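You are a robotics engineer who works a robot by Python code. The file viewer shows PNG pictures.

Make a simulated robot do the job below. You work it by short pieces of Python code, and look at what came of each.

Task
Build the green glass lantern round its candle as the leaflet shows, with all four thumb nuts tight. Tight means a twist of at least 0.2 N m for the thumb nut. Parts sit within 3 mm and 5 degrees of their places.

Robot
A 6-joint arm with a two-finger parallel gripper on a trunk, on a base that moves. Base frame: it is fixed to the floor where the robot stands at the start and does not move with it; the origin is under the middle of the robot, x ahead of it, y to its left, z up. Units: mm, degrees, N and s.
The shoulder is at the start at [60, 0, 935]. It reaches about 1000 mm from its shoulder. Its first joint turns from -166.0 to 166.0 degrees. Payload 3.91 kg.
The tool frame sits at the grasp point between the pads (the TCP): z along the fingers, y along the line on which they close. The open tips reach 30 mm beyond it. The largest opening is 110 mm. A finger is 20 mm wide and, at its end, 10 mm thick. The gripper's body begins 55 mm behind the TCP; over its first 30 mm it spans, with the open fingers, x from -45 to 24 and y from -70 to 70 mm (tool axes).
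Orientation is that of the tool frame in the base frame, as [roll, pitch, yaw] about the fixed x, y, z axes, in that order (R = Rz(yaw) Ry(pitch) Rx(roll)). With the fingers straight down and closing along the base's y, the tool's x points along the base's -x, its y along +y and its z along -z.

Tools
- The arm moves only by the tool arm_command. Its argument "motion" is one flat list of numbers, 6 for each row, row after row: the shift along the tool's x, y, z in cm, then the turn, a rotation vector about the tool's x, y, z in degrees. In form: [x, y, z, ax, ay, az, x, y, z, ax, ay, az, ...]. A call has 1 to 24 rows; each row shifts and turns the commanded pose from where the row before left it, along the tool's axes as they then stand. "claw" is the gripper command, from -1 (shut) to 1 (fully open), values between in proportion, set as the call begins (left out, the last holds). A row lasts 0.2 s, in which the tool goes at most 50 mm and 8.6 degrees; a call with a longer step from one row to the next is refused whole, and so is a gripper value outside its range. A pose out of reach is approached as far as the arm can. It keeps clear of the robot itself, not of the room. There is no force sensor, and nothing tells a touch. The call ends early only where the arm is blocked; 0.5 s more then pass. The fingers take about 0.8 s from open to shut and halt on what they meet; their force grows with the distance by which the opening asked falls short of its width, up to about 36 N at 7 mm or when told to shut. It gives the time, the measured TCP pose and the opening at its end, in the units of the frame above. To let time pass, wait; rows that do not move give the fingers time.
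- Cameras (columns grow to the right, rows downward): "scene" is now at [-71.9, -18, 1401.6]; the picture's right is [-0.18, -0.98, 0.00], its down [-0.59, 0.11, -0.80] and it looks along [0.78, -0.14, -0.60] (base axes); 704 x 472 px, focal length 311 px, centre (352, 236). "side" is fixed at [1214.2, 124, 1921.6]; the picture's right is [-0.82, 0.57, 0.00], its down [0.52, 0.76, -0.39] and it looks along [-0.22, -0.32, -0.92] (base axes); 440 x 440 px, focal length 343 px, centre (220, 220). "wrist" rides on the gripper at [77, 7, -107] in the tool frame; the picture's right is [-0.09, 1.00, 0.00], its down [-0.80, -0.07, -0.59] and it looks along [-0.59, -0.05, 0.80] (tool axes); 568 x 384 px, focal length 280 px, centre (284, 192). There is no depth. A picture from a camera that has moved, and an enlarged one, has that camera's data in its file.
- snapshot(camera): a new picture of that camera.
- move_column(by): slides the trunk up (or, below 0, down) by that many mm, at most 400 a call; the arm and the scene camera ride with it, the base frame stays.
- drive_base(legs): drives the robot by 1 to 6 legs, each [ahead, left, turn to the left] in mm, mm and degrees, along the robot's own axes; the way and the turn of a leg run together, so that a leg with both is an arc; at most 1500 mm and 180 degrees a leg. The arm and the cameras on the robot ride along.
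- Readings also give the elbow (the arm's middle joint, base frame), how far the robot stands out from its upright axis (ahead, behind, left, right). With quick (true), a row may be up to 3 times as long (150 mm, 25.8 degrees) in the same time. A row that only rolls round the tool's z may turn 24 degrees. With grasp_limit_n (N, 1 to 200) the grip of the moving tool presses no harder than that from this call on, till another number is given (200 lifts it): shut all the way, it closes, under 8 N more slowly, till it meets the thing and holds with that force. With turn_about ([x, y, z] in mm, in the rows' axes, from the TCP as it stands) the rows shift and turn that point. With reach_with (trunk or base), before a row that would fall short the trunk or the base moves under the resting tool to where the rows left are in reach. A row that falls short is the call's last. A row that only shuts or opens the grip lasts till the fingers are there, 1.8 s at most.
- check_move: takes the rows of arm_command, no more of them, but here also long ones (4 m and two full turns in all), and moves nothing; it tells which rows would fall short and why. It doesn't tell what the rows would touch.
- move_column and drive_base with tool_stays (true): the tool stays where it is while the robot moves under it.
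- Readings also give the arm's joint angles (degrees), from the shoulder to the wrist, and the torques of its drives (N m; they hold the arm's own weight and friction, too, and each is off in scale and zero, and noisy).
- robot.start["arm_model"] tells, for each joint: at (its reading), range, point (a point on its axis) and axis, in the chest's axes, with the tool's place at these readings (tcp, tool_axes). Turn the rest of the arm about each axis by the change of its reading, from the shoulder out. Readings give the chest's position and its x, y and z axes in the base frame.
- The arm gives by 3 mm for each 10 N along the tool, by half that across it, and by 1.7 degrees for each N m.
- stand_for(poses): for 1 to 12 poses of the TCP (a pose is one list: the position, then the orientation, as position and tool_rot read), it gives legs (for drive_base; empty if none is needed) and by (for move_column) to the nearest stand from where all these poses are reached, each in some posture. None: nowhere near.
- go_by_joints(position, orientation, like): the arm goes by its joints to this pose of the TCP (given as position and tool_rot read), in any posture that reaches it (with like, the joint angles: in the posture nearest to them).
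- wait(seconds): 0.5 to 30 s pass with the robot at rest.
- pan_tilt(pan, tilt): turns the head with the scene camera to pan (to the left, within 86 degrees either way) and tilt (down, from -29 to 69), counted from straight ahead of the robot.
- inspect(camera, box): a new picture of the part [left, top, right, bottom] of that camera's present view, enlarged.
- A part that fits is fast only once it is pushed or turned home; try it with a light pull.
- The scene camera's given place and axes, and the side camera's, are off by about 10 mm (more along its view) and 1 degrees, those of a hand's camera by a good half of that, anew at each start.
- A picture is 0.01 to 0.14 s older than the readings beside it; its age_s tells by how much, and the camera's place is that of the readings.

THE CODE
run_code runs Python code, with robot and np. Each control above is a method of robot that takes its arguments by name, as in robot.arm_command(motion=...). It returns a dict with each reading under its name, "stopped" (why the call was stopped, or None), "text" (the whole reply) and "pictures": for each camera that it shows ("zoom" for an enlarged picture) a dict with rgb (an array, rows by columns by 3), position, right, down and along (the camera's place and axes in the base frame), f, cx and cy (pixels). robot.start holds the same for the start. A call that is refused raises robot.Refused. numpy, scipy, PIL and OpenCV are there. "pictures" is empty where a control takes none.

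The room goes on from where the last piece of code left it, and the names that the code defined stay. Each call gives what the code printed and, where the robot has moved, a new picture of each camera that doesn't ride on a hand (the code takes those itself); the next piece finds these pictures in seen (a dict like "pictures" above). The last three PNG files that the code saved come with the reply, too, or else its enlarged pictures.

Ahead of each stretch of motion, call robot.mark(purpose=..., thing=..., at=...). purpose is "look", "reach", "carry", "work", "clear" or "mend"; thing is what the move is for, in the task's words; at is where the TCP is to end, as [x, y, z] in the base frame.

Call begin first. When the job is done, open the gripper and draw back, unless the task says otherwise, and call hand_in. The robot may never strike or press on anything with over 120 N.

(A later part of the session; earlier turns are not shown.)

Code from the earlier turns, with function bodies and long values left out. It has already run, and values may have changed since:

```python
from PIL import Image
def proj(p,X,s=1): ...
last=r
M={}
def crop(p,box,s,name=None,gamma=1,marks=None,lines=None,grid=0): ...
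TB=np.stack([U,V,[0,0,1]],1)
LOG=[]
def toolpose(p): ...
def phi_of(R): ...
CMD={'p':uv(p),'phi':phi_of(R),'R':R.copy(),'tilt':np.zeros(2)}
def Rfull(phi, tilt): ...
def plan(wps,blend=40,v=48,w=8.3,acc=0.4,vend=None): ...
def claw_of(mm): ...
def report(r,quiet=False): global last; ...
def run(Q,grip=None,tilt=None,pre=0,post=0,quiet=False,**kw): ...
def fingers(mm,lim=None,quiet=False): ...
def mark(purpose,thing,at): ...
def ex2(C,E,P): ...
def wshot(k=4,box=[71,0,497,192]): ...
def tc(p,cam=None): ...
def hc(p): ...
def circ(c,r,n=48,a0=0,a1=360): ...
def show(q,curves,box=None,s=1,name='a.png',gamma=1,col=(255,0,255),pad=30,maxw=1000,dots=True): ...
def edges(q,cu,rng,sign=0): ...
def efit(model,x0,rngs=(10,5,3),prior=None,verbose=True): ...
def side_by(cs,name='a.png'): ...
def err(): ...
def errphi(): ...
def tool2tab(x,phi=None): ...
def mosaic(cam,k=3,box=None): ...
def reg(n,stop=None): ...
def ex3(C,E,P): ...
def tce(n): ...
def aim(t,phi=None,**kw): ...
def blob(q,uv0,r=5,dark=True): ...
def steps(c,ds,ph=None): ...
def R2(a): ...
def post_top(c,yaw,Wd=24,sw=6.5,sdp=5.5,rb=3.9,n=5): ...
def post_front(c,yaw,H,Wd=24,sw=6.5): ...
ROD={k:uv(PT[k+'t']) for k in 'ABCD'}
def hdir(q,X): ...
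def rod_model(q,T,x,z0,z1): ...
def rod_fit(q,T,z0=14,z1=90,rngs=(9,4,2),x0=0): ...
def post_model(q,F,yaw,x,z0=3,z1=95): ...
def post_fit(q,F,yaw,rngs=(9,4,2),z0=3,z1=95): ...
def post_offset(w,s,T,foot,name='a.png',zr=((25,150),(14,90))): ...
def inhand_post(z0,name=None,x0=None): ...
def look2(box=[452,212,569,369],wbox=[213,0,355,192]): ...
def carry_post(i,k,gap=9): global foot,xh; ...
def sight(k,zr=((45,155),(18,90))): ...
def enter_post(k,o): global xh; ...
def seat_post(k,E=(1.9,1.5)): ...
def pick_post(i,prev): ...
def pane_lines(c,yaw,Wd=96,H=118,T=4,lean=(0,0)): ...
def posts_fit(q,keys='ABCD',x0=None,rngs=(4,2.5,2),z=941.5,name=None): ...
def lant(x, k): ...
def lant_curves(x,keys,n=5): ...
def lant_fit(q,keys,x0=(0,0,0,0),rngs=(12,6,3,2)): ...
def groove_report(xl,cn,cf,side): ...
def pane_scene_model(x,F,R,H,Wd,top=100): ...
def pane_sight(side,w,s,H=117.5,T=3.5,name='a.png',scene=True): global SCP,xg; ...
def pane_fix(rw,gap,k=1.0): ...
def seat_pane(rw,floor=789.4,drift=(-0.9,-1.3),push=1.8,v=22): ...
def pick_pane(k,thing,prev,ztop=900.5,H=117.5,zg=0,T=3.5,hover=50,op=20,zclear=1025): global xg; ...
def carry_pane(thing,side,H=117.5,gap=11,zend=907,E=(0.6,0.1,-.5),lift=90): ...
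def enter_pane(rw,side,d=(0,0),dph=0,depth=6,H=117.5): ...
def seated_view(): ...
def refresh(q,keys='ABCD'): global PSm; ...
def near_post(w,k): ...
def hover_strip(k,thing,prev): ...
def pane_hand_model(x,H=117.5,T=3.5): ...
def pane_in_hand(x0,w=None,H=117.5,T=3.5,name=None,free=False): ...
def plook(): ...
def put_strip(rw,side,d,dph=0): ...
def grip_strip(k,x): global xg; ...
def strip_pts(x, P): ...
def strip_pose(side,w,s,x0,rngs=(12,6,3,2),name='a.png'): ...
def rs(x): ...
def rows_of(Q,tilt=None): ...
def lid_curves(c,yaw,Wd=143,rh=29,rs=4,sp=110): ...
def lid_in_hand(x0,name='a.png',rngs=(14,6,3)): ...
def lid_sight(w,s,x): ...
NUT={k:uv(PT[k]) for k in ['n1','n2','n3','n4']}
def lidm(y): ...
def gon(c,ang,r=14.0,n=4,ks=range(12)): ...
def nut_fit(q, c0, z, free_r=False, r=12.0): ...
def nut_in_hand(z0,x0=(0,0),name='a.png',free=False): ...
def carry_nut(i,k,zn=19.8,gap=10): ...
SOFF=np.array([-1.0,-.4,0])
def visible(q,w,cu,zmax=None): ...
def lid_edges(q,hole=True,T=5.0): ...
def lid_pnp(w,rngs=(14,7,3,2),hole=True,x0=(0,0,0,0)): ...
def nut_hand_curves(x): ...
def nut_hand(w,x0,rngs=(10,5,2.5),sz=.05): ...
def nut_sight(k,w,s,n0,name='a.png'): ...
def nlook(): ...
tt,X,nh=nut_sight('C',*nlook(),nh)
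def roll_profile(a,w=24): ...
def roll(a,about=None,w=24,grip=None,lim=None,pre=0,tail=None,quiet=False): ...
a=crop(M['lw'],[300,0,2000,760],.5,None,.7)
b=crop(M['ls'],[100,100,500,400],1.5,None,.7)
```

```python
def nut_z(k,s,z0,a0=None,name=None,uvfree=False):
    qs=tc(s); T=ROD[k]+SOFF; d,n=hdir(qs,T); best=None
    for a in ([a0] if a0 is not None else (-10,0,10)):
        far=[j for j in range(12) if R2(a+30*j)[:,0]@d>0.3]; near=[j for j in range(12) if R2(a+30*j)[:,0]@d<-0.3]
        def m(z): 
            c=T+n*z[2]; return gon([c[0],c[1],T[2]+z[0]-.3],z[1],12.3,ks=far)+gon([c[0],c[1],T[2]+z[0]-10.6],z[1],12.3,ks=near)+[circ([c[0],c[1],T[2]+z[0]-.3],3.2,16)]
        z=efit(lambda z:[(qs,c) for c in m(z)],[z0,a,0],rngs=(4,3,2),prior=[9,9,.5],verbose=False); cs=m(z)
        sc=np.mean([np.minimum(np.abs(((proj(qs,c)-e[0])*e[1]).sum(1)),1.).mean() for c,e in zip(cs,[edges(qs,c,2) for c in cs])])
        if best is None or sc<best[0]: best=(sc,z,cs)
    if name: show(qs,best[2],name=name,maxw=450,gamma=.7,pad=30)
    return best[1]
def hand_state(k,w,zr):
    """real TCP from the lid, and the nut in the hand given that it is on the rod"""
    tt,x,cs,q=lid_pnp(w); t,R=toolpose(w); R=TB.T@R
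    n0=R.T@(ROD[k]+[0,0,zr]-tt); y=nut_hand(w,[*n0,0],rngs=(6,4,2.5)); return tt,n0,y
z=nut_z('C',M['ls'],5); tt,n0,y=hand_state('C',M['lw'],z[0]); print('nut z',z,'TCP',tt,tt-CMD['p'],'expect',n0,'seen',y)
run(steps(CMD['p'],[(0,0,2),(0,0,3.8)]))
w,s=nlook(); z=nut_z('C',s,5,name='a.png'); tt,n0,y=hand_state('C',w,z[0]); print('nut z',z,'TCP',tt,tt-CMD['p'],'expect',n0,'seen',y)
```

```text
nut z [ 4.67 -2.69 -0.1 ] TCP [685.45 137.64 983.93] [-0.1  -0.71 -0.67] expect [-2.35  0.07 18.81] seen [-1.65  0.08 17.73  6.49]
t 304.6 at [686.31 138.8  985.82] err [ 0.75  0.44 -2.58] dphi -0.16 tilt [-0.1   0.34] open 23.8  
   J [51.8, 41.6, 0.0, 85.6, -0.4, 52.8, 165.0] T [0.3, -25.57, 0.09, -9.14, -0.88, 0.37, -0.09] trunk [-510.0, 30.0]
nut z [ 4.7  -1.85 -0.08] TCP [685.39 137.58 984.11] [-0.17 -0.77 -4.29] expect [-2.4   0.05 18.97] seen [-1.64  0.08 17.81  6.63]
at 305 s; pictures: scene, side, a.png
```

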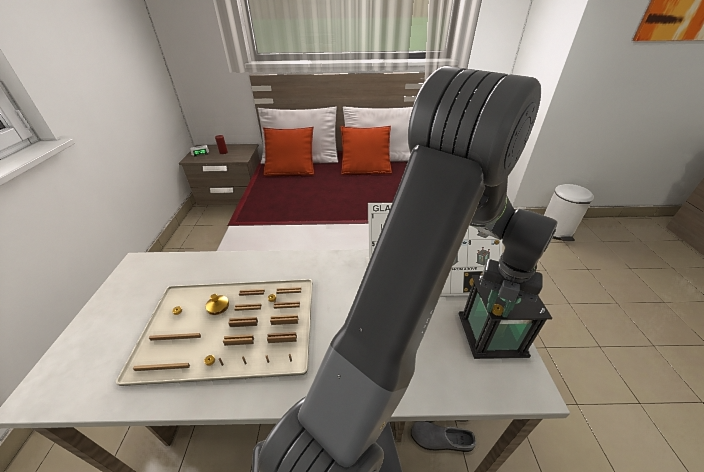

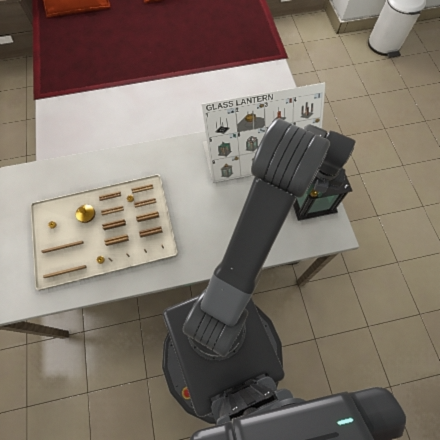

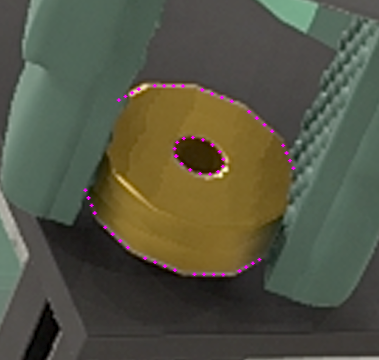

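```python
def roll(a,about=None,w=24,grip=None,lim=None,pre=0,head=None,post=0,quiet=False):
    """a>0: clockwise from above. head: a shift (table frame) made before the roll"""
    st=roll_profile(a,w); rows=[[0]*6]*pre
    R0=CMD['R']; ph=CMD['phi']-st.sum(); R1=Rfull(ph,CMD['tilt']); p=TB@CMD['p']; kw={}
    if head is not None:
        d=TB@np.array(head,float); rows=rows+[[float(x) for x in R0.T@d/10]+[0,0,0]]; p=p+d
    rows=rows+[[0,0,0,0,0,float(x)] for x in st]+[[0]*6]*post
    if about is not None:
        ab=np.array([about[0],about[1],0.]); p=p+R0@ab-R1@ab; kw['turn_about']=[float(x) for x in ab]
    if grip is not None: kw['claw']=claw_of(grip)
    if lim: kw['grasp_limit_n']=lim
    r=robot.arm_command(motion=[x for row in rows for x in row],**kw)
    CMD.update(p=TB.T@p,phi=ph,R=R1); return report(r,quiet)
def state(k,zr,name=None):
    w,s=nlook(); z=nut_z(k,s,zr,name=name); tt,n0,y=hand_state(k,w,z[0])
    print('  nut z %.2f ang %.1f side %.2f'%tuple(z),'| TCP-rod',tt-ROD[k],'real err',tt-CMD['p'],'| nut in hand',n0,'seen',y,'| T6 %.2f dphi %.2f'%(last['joint torques'][6],errphi()))
    return z[0],tt,n0,y
t=np.array([686.3,140.3,985.0])
roll(-330,grip=36,pre=2,head=t-CMD['p'])
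zr,tt,n0,y=state('C',4.7)
```

```text
t 309.1 at [687.79 140.76 984.67] err [ 1.49  0.46 -0.33] dphi 0.09 tilt [-0.04  0.02] open 35.5  
   J [51.9, 41.4, 0.0, 86.1, -0.1, 52.3, -165.4] T [0.42, -21.61, -0.46, -7.39, -0.68, -0.13, -0.1] trunk [-510.0, 30.0]
  nut z 4.62 ang 0.8 side -0.02 | TCP-rod [ 0.35  0.03 23.69] real err [ 0.43 -0.4  -0.86] | nut in hand [ 0.3   0.16 19.07] seen [ 0.38  0.33 19.08  6.55] | T6 -0.10 dphi 0.09
at 309 s; pictures: scene, side, 1100_zoom.png, 1101_zoom.png, 1102_zoom.png
```

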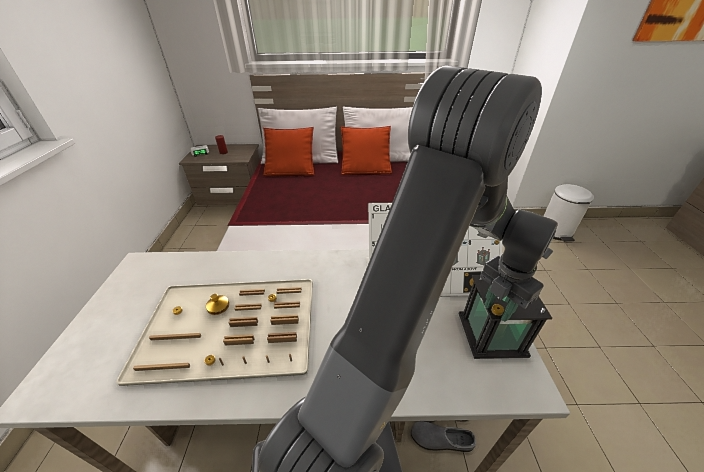

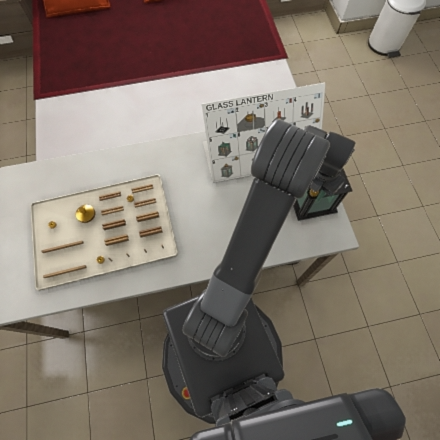

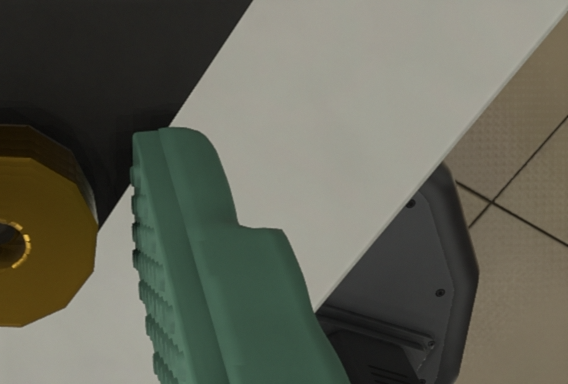

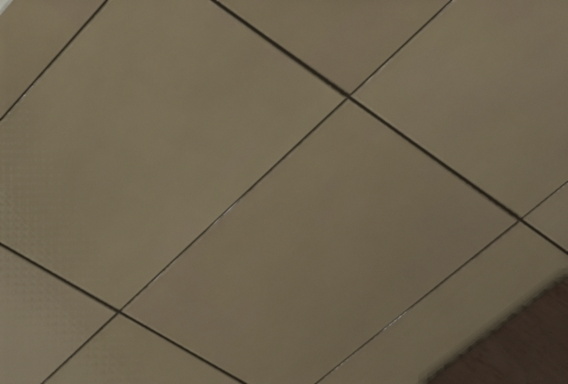

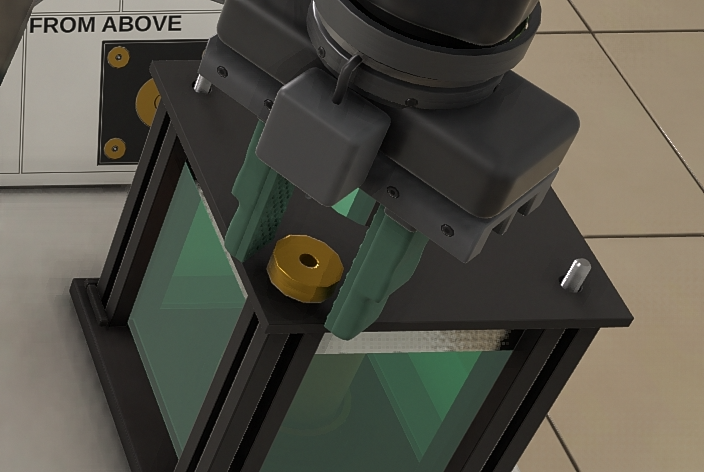

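```python
def stroke(k,zr,a=330,lim=12,name='a.png'):
    roll(a,grip=0,lim=lim,pre=5)
    return state(k,zr-a/360,name)
def back(a=330,dz=-0.92,dxy=(0,0)):
    roll(-a,grip=36,pre=2,head=[dxy[0],dxy[1],dz],quiet=True)
zr,tt,n0,y=stroke('C',zr)
if last['joint torques'][6]<0.05 and zr>3:
    back(); zr,tt,n0,y=stroke('C',zr)
```

```text
t 314.8 at [686.96 139.61 984.25] err [ 0.66 -0.69 -0.75] dphi -0.33 tilt [-0.24 -0.07] open 23.7  
   J [51.9, 41.4, 0.0, 86.2, -0.2, 51.9, 165.1] T [1.13, -21.53, 0.07, -4.15, -0.63, 1.29, -0.08] trunk [-510.0, 30.0]
  nut z 3.87 ang 8.2 side 0.02 | TCP-rod [-0.54 -1.28 23.13] real err [-0.45 -1.72 -1.41] | nut in hand [-1.44  0.04 19.26] seen [-0.62  0.05 17.95 -7.91] | T6 -0.08 dphi -0.33
t 324.4 at [686.98 140.37 982.73] err [ 0.68  0.07 -1.35] dphi -0.24 tilt [0.05 0.17] open 23.7  
   J [51.9, 41.8, 0.0, 85.9, -0.2, 52.3, 165.0] T [-0.53, -22.96, -0.16, -6.14, -0.49, 0.73, -0.11] trunk [-510.0, 30.0]
  nut z 2.86 ang -1.4 side -0.12 | TCP-rod [-0.25 -0.93 20.4 ] real err [-0.17 -1.36 -3.22] | nut in hand [-0.89  0.18 17.55] seen [-0.3   0.09 16.68  7.02] | T6 -0.11 dphi -0.24
at 324 s; pictures: scene, side, a.png
```

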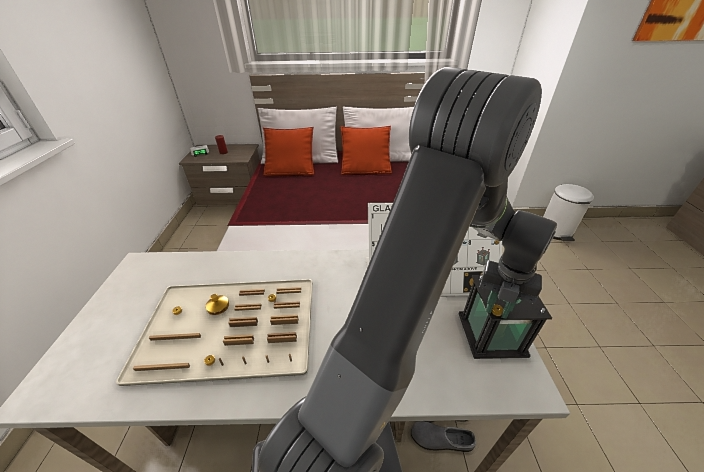

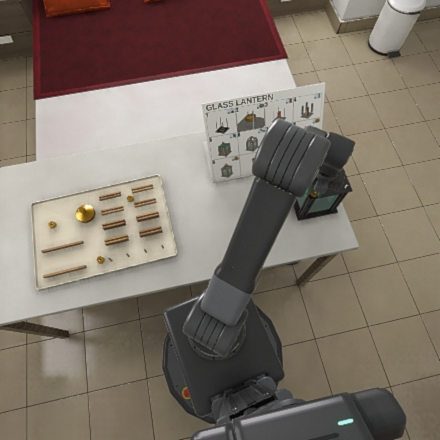

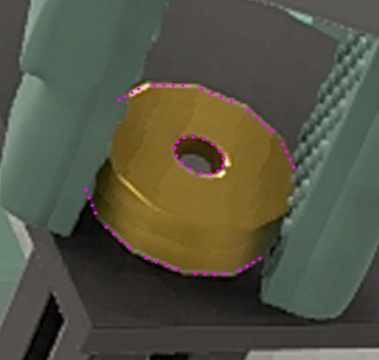

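```python
back(dz=-0.3,dxy=(0,0.2)); z0=zr; zr,tt,n0,y=stroke('C',zr)
if last['joint torques'][6]<0.03 and z0-zr>0.6:
    back(dz=-0.7); zr,tt,n0,y=stroke('C',zr)
```

```text
t 334.4 at [686.48 139.51 983.35] err [ 0.18 -0.99 -0.43] dphi -0.26 tilt [0.06 0.01] open 23.8  
   J [52.0, 41.7, 0.0, 85.9, 0.0, 52.2, 164.8] T [1.38, -21.81, 0.03, -6.17, -0.87, 0.71, -0.08] trunk [-510.0, 30.0]
  nut z 1.90 ang 9.4 side -0.02 | TCP-rod [-0.55 -1.03 21.9 ] real err [-0.46 -1.67 -1.43] | nut in hand [-1.16 -0.01 20.  ] seen [-0.34  0.03 18.5  -7.87] | T6 -0.08 dphi -0.26
t 344.6 at [687.39 141.25 983.39] err [1.09 0.75 0.31] dphi -0.37 tilt [0.16 0.33] open 24.3  
   J [52.0, 41.7, 0.0, 85.9, -0.1, 52.5, 165.0] T [-0.21, -20.31, -0.11, -6.17, -0.72, 0.2, -0.1] trunk [-510.0, 30.0]
  nut z 1.47 ang 1.0 side -0.29 | TCP-rod [ 0.07 -0.03 21.85] real err [ 0.15 -0.67 -0.78] | nut in hand [ 0.13  0.07 20.38] seen [ 0.93  0.05 19.1  -2.47] | T6 -0.10 dphi -0.37
at 345 s; pictures: scene, side, a.png
```

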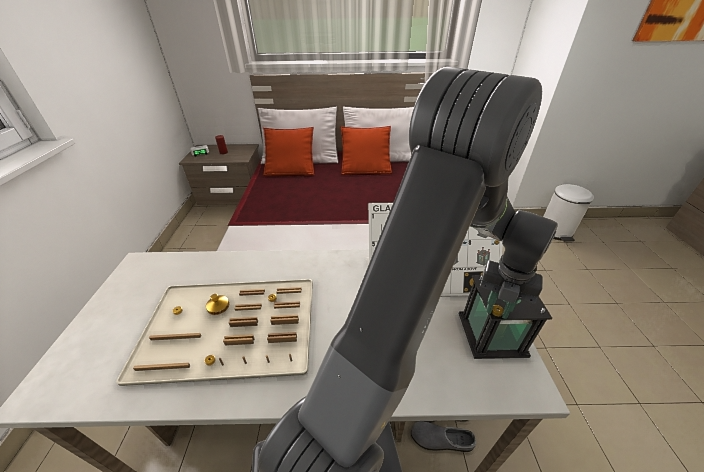

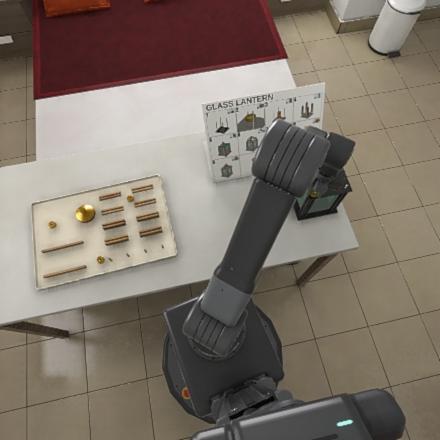

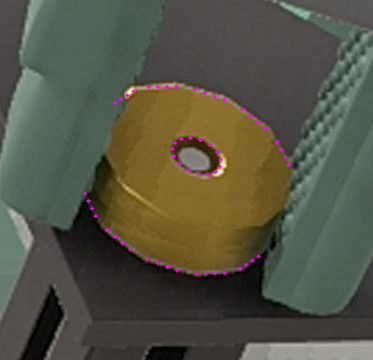

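```python
def bore_view(name='b.png'):
    w=mosaic('wrist',6,[237,120,331,184]); h=hc(w); return w
back(a=210,dz=0)
wb=bore_view(); 
zr,tt,n0,y=state('C',1.4)
roll(8,grip=0,lim=24,pre=6)
zr,tt,n0,y=state('C',1.4)
wc=bore_view(); a=crop(wb,[134,0,434,384],1.4); b=crop(wc,[134,0,434,384],1.4); a['ov']=a['rgb']; b['ov']=b['rgb']; side_by([a,b])
```

```text
nut z 1.56 ang 3.8 side -0.38 | TCP-rod [-0.22  1.65 21.41] real err [-0.14  1.01 -1.22] | nut in hand [-1.77  0.03 19.83] seen [-2.1  -0.47 19.84 -2.27] | T6 -0.09 dphi -0.03
t 350.8 at [686.96 143.65 982.76] err [ 0.66  3.15 -0.32] dphi 0.17 tilt [-0.02  0.18] open 25.1  
   J [52.0, 41.7, 0.0, 86.0, -0.2, 52.3, -37.5] T [0.25, -22.14, -0.17, -6.8, -0.59, 0.26, 0.01] trunk [-510.0, 30.0]
  nut z 1.35 ang 8.9 side -0.16 | TCP-rod [ 0.64  1.64 22.33] real err [ 0.72  1.01 -0.3 ] | nut in hand [-1.75 -0.5  20.97] seen [-2.18 -0.18 20.97 -9.57] | T6 0.01 dphi 0.17
at 351 s; pictures: scene, side, a.png
```

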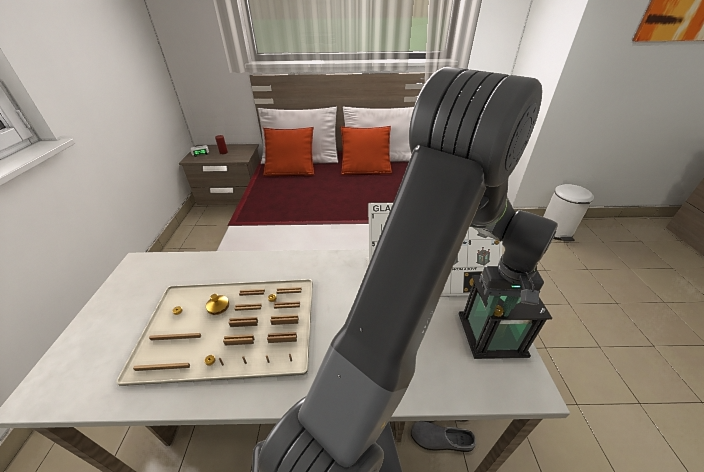

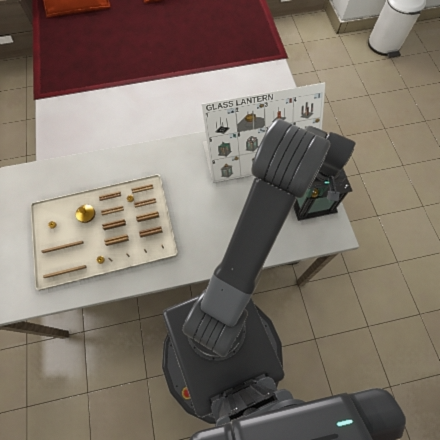

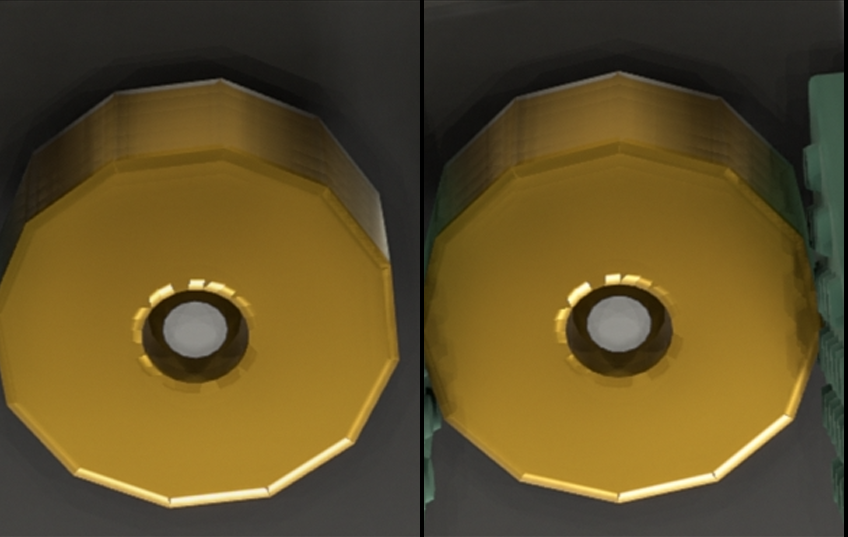

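```python
def nut_ang(y0):
    w=mosaic('wrist',6,[237,120,331,184]); y=nut_hand(w,y0,rngs=(10,5,3)); return y
roll(1.0,grip=0,lim=200,pre=2)
y=nut_ang(y); print(y)
T6=[l[8][6] for l in LOG[:90]]; print('free T6',np.mean(T6),np.std(T6))
Image.fromarray(np.zeros((8,8,3),np.uint8)).save('a.png')
```

```text
t 351.7 at [687.66 142.42 983.64] err [1.36 1.92 0.56] dphi 0.52 tilt [-0.03 -0.02] open 24.8  
   J [51.9, 41.7, 0.0, 86.0, -0.2, 52.3, -36.8] T [-0.48, -21.85, -0.05, -6.1, -0.13, 0.73, 0.19] trunk [-510.0, 30.0]
[ -1.14   0.05  18.3  -10.  ]
free T6 -0.124 0.04046397574798272
at 352 s; pictures: scene, side, a.png
```

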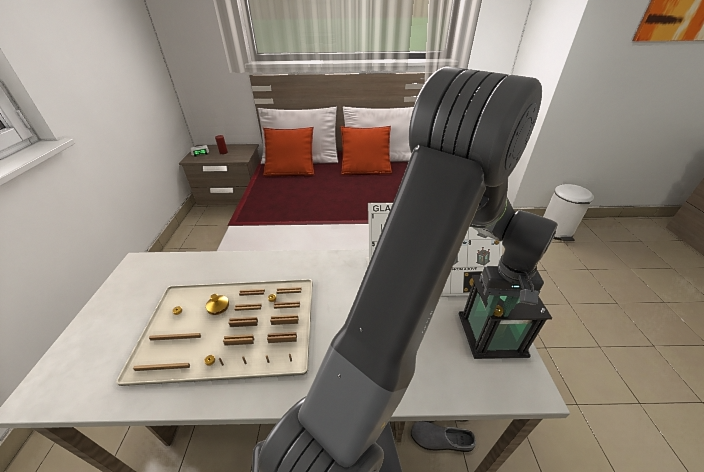

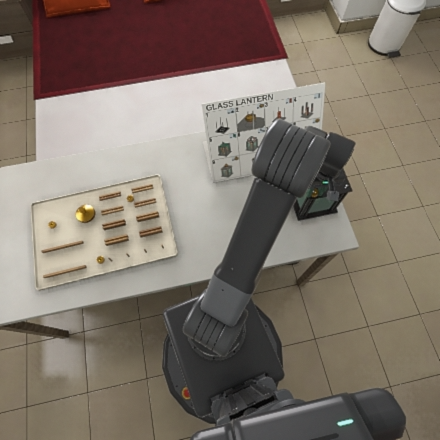

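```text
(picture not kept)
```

```python
import inspect as _i
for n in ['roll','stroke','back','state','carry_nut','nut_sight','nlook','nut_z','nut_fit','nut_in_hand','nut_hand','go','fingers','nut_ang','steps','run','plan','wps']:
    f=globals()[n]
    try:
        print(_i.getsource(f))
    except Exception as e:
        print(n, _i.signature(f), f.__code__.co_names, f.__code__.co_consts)
print(CMD); print({k:v for k,v in last.items() if k not in('pictures','text')})
print(NUT)
from PIL import Image
Image.new('RGB',(8,8)).save('x.png')
```

```text
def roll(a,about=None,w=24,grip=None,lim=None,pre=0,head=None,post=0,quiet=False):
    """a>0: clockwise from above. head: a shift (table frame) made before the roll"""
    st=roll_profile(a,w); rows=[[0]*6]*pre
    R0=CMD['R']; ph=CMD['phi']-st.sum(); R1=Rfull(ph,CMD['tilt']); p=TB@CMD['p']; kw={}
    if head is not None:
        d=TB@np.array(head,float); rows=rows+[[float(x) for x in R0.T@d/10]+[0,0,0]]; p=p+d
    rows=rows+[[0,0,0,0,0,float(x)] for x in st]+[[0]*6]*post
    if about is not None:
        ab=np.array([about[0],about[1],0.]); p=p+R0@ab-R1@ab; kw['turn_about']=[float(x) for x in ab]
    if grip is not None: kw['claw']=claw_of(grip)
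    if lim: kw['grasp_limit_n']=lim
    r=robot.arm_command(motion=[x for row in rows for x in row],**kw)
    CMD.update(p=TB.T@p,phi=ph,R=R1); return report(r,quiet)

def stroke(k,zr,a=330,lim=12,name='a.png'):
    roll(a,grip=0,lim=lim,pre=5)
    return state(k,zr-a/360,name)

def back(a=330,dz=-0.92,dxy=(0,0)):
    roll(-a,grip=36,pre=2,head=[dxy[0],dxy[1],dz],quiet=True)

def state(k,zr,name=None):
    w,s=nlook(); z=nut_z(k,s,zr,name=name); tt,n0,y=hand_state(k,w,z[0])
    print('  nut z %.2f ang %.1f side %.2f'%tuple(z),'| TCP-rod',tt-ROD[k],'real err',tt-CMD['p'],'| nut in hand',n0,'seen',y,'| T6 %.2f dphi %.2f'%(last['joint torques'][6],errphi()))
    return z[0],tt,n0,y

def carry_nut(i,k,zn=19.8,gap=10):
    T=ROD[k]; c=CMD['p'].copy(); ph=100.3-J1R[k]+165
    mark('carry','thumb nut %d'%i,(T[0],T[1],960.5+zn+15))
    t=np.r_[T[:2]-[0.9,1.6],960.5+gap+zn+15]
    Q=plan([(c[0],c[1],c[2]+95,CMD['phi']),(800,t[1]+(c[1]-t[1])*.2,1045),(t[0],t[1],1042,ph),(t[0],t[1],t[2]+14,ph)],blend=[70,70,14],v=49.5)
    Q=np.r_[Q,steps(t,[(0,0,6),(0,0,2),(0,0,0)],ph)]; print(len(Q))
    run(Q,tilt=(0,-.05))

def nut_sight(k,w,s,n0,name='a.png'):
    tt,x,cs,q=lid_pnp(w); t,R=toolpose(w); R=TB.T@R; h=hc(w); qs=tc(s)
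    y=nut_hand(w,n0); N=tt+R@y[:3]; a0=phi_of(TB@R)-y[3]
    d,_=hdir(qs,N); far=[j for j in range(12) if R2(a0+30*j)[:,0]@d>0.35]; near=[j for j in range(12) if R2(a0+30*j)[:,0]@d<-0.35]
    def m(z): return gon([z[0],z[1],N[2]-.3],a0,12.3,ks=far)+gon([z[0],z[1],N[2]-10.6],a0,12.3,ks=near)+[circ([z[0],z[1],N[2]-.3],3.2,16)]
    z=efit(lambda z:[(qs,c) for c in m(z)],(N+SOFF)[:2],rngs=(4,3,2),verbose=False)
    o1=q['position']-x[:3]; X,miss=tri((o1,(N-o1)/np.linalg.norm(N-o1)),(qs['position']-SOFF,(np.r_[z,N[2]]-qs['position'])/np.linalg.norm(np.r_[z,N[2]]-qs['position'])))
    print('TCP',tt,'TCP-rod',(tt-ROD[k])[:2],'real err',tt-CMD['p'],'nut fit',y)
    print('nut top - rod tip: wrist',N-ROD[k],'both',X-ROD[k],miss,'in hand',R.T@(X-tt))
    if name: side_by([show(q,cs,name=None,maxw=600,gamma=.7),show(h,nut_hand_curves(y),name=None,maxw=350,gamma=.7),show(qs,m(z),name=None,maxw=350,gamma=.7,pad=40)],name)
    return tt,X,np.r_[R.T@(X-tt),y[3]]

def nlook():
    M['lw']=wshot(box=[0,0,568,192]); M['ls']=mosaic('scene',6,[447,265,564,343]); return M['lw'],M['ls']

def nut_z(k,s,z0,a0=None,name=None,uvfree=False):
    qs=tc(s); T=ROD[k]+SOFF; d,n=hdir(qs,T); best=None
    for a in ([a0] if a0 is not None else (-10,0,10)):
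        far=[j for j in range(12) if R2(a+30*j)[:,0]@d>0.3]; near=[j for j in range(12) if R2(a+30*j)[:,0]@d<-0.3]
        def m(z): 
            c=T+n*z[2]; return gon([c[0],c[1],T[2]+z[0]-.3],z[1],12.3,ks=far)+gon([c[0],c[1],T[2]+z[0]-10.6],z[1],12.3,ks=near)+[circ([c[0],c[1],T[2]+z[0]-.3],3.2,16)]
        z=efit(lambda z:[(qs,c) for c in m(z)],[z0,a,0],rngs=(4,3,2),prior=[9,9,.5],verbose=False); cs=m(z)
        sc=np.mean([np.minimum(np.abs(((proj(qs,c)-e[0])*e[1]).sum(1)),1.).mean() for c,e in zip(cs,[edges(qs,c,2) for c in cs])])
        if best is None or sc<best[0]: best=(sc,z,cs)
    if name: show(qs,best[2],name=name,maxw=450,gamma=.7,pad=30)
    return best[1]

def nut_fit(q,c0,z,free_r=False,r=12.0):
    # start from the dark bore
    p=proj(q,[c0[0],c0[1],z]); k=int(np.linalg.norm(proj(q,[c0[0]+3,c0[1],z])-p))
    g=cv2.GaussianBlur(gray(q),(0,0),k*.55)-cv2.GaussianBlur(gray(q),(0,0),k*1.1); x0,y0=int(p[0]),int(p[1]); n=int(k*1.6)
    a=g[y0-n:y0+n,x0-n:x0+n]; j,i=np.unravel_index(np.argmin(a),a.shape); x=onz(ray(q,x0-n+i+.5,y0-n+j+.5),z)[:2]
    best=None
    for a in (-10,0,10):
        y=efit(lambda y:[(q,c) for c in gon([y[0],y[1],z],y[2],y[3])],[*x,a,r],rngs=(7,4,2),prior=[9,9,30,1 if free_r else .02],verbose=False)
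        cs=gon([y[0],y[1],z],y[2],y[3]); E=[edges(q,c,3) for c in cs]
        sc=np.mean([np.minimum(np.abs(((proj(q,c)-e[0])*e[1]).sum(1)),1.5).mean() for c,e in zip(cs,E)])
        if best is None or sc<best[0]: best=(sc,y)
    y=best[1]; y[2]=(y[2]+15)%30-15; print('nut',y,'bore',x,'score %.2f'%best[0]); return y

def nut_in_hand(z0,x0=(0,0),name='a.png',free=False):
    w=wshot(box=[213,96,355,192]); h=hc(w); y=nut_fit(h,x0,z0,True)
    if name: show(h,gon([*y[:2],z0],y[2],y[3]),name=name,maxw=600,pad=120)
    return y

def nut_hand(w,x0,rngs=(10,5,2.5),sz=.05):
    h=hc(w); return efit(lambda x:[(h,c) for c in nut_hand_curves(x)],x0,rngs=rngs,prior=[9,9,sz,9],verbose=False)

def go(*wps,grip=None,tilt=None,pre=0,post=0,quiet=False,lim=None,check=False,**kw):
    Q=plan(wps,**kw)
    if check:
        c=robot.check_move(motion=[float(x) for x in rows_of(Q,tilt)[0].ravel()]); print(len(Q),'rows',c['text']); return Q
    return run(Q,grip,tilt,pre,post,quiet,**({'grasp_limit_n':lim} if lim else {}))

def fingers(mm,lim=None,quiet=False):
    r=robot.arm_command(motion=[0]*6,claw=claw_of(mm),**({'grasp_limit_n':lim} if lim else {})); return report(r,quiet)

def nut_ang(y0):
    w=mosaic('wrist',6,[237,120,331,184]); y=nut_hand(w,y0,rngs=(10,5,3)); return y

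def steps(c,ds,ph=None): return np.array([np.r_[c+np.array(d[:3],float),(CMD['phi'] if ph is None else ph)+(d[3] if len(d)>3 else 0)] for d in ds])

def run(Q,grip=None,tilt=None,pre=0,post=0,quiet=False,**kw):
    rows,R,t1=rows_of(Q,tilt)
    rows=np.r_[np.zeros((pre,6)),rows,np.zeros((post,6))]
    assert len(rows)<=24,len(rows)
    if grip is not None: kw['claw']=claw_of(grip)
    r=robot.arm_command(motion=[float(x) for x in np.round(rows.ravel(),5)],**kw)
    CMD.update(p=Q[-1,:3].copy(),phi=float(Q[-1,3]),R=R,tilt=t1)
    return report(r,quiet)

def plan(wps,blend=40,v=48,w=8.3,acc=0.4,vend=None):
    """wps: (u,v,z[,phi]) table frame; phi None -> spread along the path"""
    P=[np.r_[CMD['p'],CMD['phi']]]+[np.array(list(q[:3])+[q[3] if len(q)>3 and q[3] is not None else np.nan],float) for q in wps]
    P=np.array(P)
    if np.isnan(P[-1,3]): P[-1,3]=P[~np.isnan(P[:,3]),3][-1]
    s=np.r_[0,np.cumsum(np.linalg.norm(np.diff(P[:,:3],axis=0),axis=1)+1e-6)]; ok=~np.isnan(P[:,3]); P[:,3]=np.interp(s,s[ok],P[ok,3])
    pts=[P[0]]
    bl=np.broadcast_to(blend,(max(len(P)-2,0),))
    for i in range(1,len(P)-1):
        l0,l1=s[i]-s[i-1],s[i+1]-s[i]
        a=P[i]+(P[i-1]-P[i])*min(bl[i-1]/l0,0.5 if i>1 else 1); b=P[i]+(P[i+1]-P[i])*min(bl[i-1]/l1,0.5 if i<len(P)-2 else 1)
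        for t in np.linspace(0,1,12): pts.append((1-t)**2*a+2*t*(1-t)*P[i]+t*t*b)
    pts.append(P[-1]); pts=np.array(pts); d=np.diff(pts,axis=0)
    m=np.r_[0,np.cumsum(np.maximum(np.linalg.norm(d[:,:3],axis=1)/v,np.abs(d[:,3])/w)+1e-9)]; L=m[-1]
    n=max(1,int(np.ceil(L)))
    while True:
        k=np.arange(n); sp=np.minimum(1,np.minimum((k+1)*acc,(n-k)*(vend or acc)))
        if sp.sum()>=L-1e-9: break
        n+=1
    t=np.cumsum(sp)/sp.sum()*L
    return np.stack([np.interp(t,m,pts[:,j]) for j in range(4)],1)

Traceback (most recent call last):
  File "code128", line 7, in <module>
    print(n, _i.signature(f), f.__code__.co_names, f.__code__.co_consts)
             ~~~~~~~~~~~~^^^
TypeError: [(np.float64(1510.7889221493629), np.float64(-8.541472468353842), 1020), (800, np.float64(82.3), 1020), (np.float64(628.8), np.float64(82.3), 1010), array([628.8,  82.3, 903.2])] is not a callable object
at 352 s; pictures: none, as the robot has not moved
```

```python
print(CMD); print({k:v for k,v in last.items() if k not in('pictures','text')})
print(NUT, ROD, SOFF)
p=robot.snapshot(camera='scene')['pictures']['scene']; Image.fromarray(p['rgb']).resize((1408,944)).save('a.png')
p=robot.snapshot(camera='side')['pictures']['side']; Image.fromarray(p['rgb']).resize((880,880)).save('b.png')
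p=robot.snapshot(camera='wrist')['pictures']['wrist']; Image.fromarray(p['rgb']).resize((1136,768)).save('c.png')
```

```text
{'p': array([686.3 , 140.5 , 983.08]), 'phi': np.float64(84.60128999999995), 'R': array([[ 0.46,  0.89, -0.  ],
       [ 0.89, -0.46, -0.  ],
       [-0.  ,  0.  , -1.  ]]), 'tilt': array([ 0.  , -0.05])}
{'stopped': None, 'clock': 351.7, 'position': [688.7, -125.9, 983.4], 'tool_rot': [-179.8, -0.2, 63.2], 'opening': 24.8, 'joint angles': [51.9, 41.7, 0.0, 86.0, -0.2, 52.3, -36.8], 'joint torques': [-0.48, -21.85, -0.05, -6.1, -0.13, 0.73, 0.19], 'elbow': [947.2, -69.9, 1450.5], "joints allow a turn about the tool's z of": [200.0, -130.0], 'trunk travel left (down, up)': [-510.0, 30.0], 'robot x, y, heading': [1183.2, 98.6, -101.7], 'stands out': [428.0, 280.0, 280.0, 499.0], 'chest position': [1181.6, 95.9, 1095.2], 'chest axes': [[-0.205, -0.9788, -0.0006], [0.9788, -0.205, 0.0019], [-0.002, -0.0002, 1.0]], 'head pan, tilt': [-10.4, 37.1]}
{'n1': array([1203.03,  -52.66,  798.25]), 'n2': array([1282.97,  -49.23,  798.18]), 'n3': array([1564.39,   -5.05,  798.33]), 'n4': array([1407.91,  159.72,  798.22])} {'A': array([686.51,  29.93, 960.53]), 'B': array([576.8 ,  29.98, 960.54]), 'C': array([686.38, 139.86, 960.45]), 'D': array([576.41, 139.6 , 960.36])} [-1.  -0.4  0. ]
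at 352 s; pictures: a.png, b.png, c.png
```

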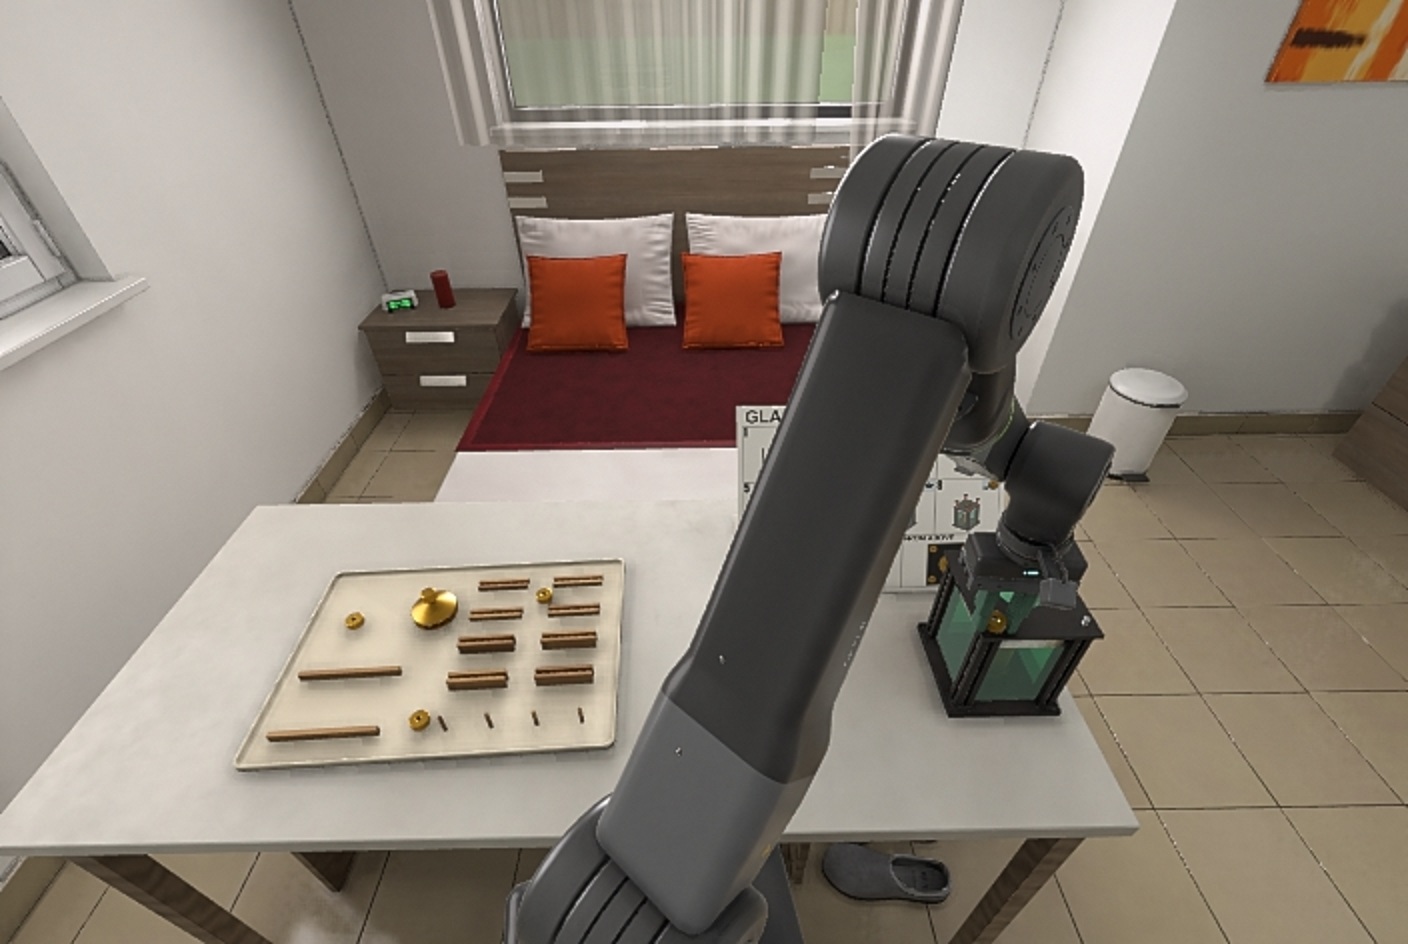

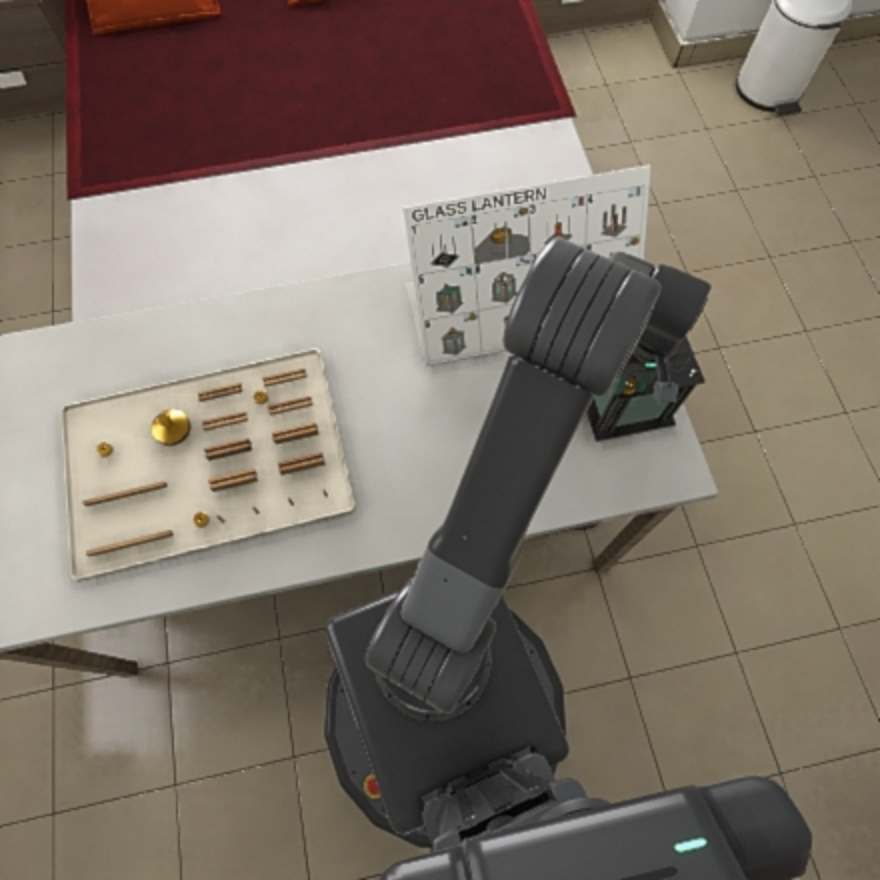

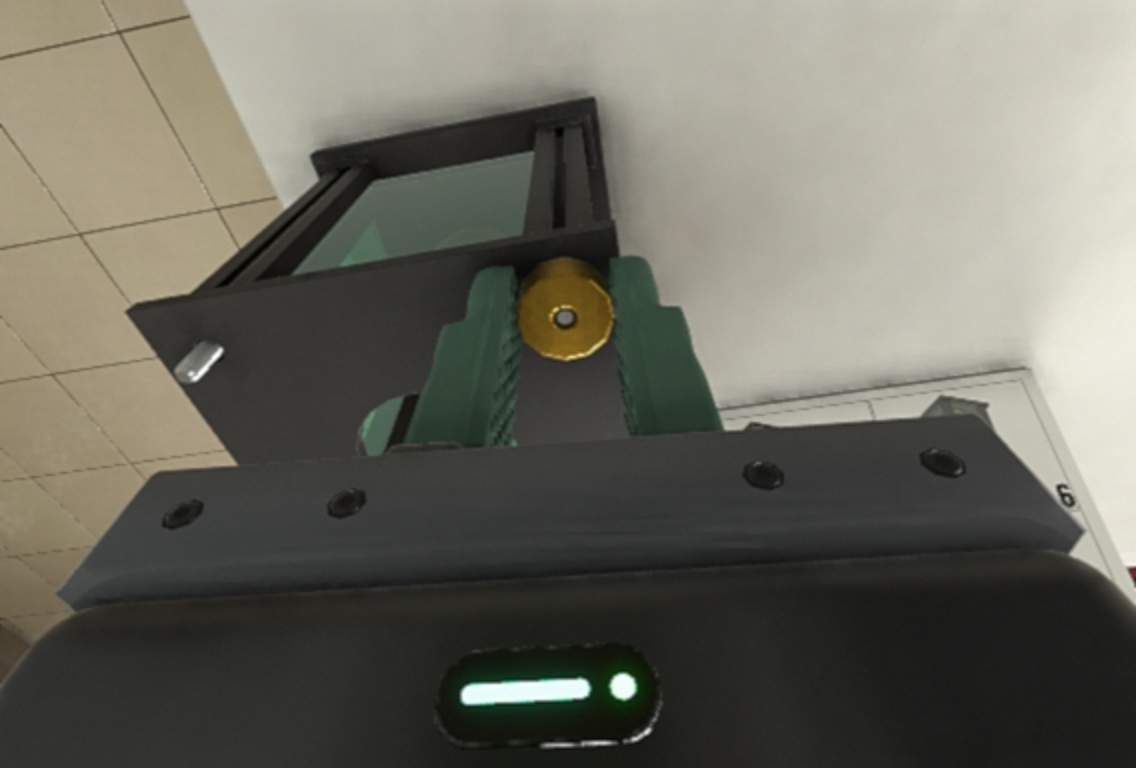

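```python
mark('work','thumb nut 1',CMD['p'])
roll(1.5,post=1)
print('T6 net %.2f'%(last['joint torques'][6]+.124),'dphi %.2f'%errphi())
state('C',1.4,'a.png')
```

```text
t 352.1 at [686.79 142.76 982.05] err [ 0.49  2.26 -1.03] dphi 0.53 tilt [-0.    0.19] open 24.8  
   J [51.9, 41.7, 0.0, 86.1, -0.3, 52.2, -35.2] T [-0.62, -21.62, -0.23, -6.46, -0.14, 0.69, 0.25] trunk [-510.0, 30.0]
T6 net 0.37 dphi 0.53
  nut z 1.40 ang 7.7 side -0.22 | TCP-rod [-0.07  1.42 21.62] real err [ 0.01  0.78 -1.  ] | nut in hand [-1.47  0.24 20.22] seen [-1.89 -0.25 20.22 -7.74] | T6 0.25 dphi 0.53
at 352 s; pictures: scene, side, a.png
```

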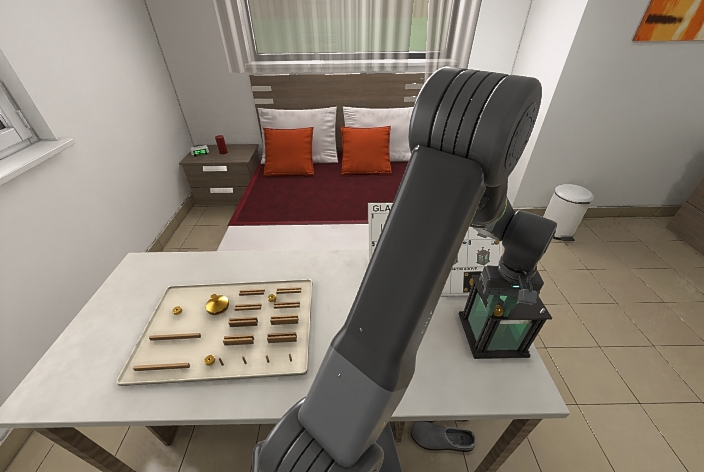

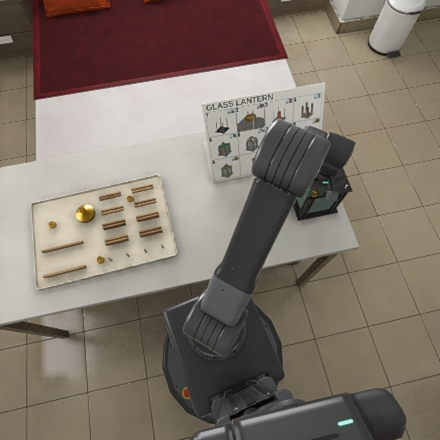

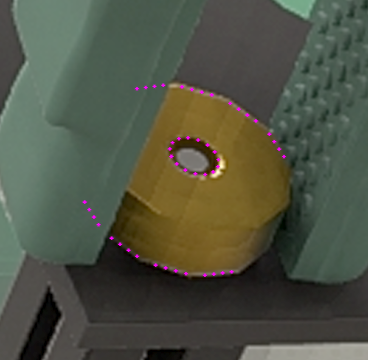

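```python
for L in LOG[-26:]:
    print(L[0],'cmd',L[1],'phi %.1f'%L[2],'dphi %.2f'%((phi_of(L[4])-L[2]+180)%360-180),'J6',L[7][6],'T6',L[8][6],'open',L[9], 'T2 T4',L[8][1],L[8][3])
tt,x,cs,q=lid_pnp(M['lw']); print(x)
Image.new('RGB',(8,8)).save('x.png')
```

```text
281.2 cmd [580.42  82.97 970.8 ] phi 90.3 dphi -0.06 J6 -45.9 T6 -0.12 open 43.3 T2 T4 -28.73 -9.03
282.4 cmd [580.52  83.27 964.2 ] phi 90.3 dphi 0.09 J6 -46.8 T6 -0.16 open 43.3 T2 T4 -27.51 -8.19
283.2 cmd [580.52  83.27 964.2 ] phi 90.3 dphi 0.06 J6 -46.8 T6 -0.14 open 51.6 T2 T4 -26.62 -8.64
287.8 cmd [1202.43  -52.66  862.  ] phi 92.7 dphi -0.10 J6 18.4 T6 -0.15 open 51.6 T2 T4 -25.74 -6.09
289.5 cmd [1202.6  -53.1  818.7] phi 101.2 dphi -0.16 J6 9.5 T6 -0.15 open 34.4 T2 T4 -25.32 -5.01
290.7 cmd [1202.6  -53.1  818.7] phi 101.2 dphi -0.06 J6 9.8 T6 -0.12 open 24.4 T2 T4 -26.66 -5.35
295.6 cmd [ 685.48  138.26 1005.3 ] phi 213.6 dphi -0.10 J6 -165.0 T6 -0.09 open 24.4 T2 T4 -21.42 -7.74
296.9 cmd [684.68 138.86 997.1 ] phi 213.6 dphi -0.15 J6 -165.0 T6 -0.13 open 24.4 T2 T4 -21.43 -8.1
297.6 cmd [684.68 138.96 993.1 ] phi 213.6 dphi -0.18 J6 -165.1 T6 -0.17 open 24.4 T2 T4 -22.03 -8.14
298.3 cmd [684.78 138.96 990.1 ] phi 213.6 dphi -0.14 J6 -165.1 T6 -0.11 open 24.3 T2 T4 -21.24 -7.13
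298.8 cmd [684.78 138.96 988.6 ] phi 213.6 dphi -0.14 J6 -165.1 T6 -0.18 open 24.3 T2 T4 -21.8 -7.42
299.9 cmd [684.78 138.96 984.6 ] phi 213.6 dphi -0.10 J6 -165.2 T6 -0.15 open 24.2 T2 T4 -19.38 -6.04
303.9 cmd [685.56 138.35 984.6 ] phi -116.4 dphi -0.28 J6 165.2 T6 -0.11 open 23.8 T2 T4 -20.55 -5.74
304.6 cmd [685.56 138.35 988.4 ] phi -116.4 dphi -0.16 J6 165.0 T6 -0.09 open 23.8 T2 T4 -25.57 -9.14
309.1 cmd [686.3 140.3 985. ] phi 213.6 dphi 0.09 J6 -165.4 T6 -0.1 open 35.5 T2 T4 -21.61 -7.39
314.8 cmd [686.3 140.3 985. ] phi -116.4 dphi -0.33 J6 165.1 T6 -0.08 open 23.7 T2 T4 -21.53 -4.15
319.0 cmd [686.3  140.3  984.08] phi 213.6 dphi -0.12 J6 -164.9 T6 -0.05 open 35.8 T2 T4 -21.3 -7.12
324.4 cmd [686.3  140.3  984.08] phi -116.4 dphi -0.24 J6 165.0 T6 -0.11 open 23.7 T2 T4 -22.96 -6.14
329.0 cmd [686.3  140.5  983.78] phi 213.6 dphi 0.15 J6 -165.0 T6 -0.12 open 35.8 T2 T4 -20.89 -7.19
334.4 cmd [686.3  140.5  983.78] phi -116.4 dphi -0.26 J6 164.8 T6 -0.08 open 23.8 T2 T4 -21.81 -6.17
338.8 cmd [686.3  140.5  983.08] phi 213.6 dphi 0.21 J6 -165.1 T6 -0.09 open 35.7 T2 T4 -21.78 -7.59
344.6 cmd [686.3  140.5  983.08] phi -116.4 dphi -0.37 J6 165.0 T6 -0.1 open 24.3 T2 T4 -20.31 -6.17
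348.3 cmd [686.3  140.5  983.08] phi 93.6 dphi -0.03 J6 -45.4 T6 -0.09 open 36.4 T2 T4 -21.77 -6.83
350.8 cmd [686.3  140.5  983.08] phi 85.6 dphi 0.17 J6 -37.5 T6 0.01 open 25.1 T2 T4 -22.14 -6.8
351.7 cmd [686.3  140.5  983.08] phi 84.6 dphi 0.52 J6 -36.8 T6 0.19 open 24.8 T2 T4 -21.85 -6.1
352.1 cmd [686.3  140.5  983.08] phi 83.1 dphi 0.53 J6 -35.2 T6 0.25 open 24.8 T2 T4 -21.62 -6.46
[ 0.47  1.47 -0.03 -0.02]
at 352 s; pictures: x.png
```

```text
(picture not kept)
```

```python
c=CMD['p'].copy()
mark('clear','thumb nut 1',(c[0],c[1],1025))
n=NUT['n2']
# open, then rise straight off the nut and flow on to the tray
Q=plan([(c[0],c[1],1030,CMD['phi']),(800,c[1]-35,1030),(n[0]-.6,n[1],930,101.2),(n[0]-.6,n[1],862,101.2)],blend=[22,60,45],v=49.5)
print(len(Q)); print(Q[:5])
fingers(35)
mark('reach','thumb nut 2',(n[0],n[1],818.7))
run(Q,tilt=(0,0))
w=wshot(); q=tc(w); y=nut_fit(q,n[:2],798.3,True)
a=show(q,gon([*y[:2],798.3],y[2],y[3]),name='a.png',maxw=900,pad=330)
```

```text
17
[[ 686.3   140.5  1001.99   83.1 ]
 [ 703.64  135.16 1029.81   83.62]
 [ 748.83  121.25 1029.95   84.97]
 [ 793.92  107.23 1027.66   86.32]
 [ 838.63   93.09 1021.69   87.67]]
t 352.9 at [688.66 141.4  983.25] err [2.36 0.9  0.17] dphi 0.02 tilt [-0.09  0.13] open 35.0  
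   J [51.9, 41.6, 0.0, 86.2, -0.2, 52.3, -34.7] T [0.48, -20.81, -0.24, -7.66, -0.73, 0.02, -0.08] trunk [-510.0, 30.0]
t 357.4 at [1284.75  -47.74  860.92] err [ 2.37  1.48 -1.08] dphi -0.06 tilt [0.01 0.06] open 35.0  
   J [-18.5, 58.9, 0.0, 76.8, 0.0, 44.4, 17.5] T [0.5, -26.17, 0.0, -6.05, -0.53, -0.08, -0.17] trunk [-510.0, 30.0]
nut [1284.82  -48.69   11.11   12.19] bore [1285.27  -49.27] score 0.63
at 357 s; pictures: scene, side, a.png
```

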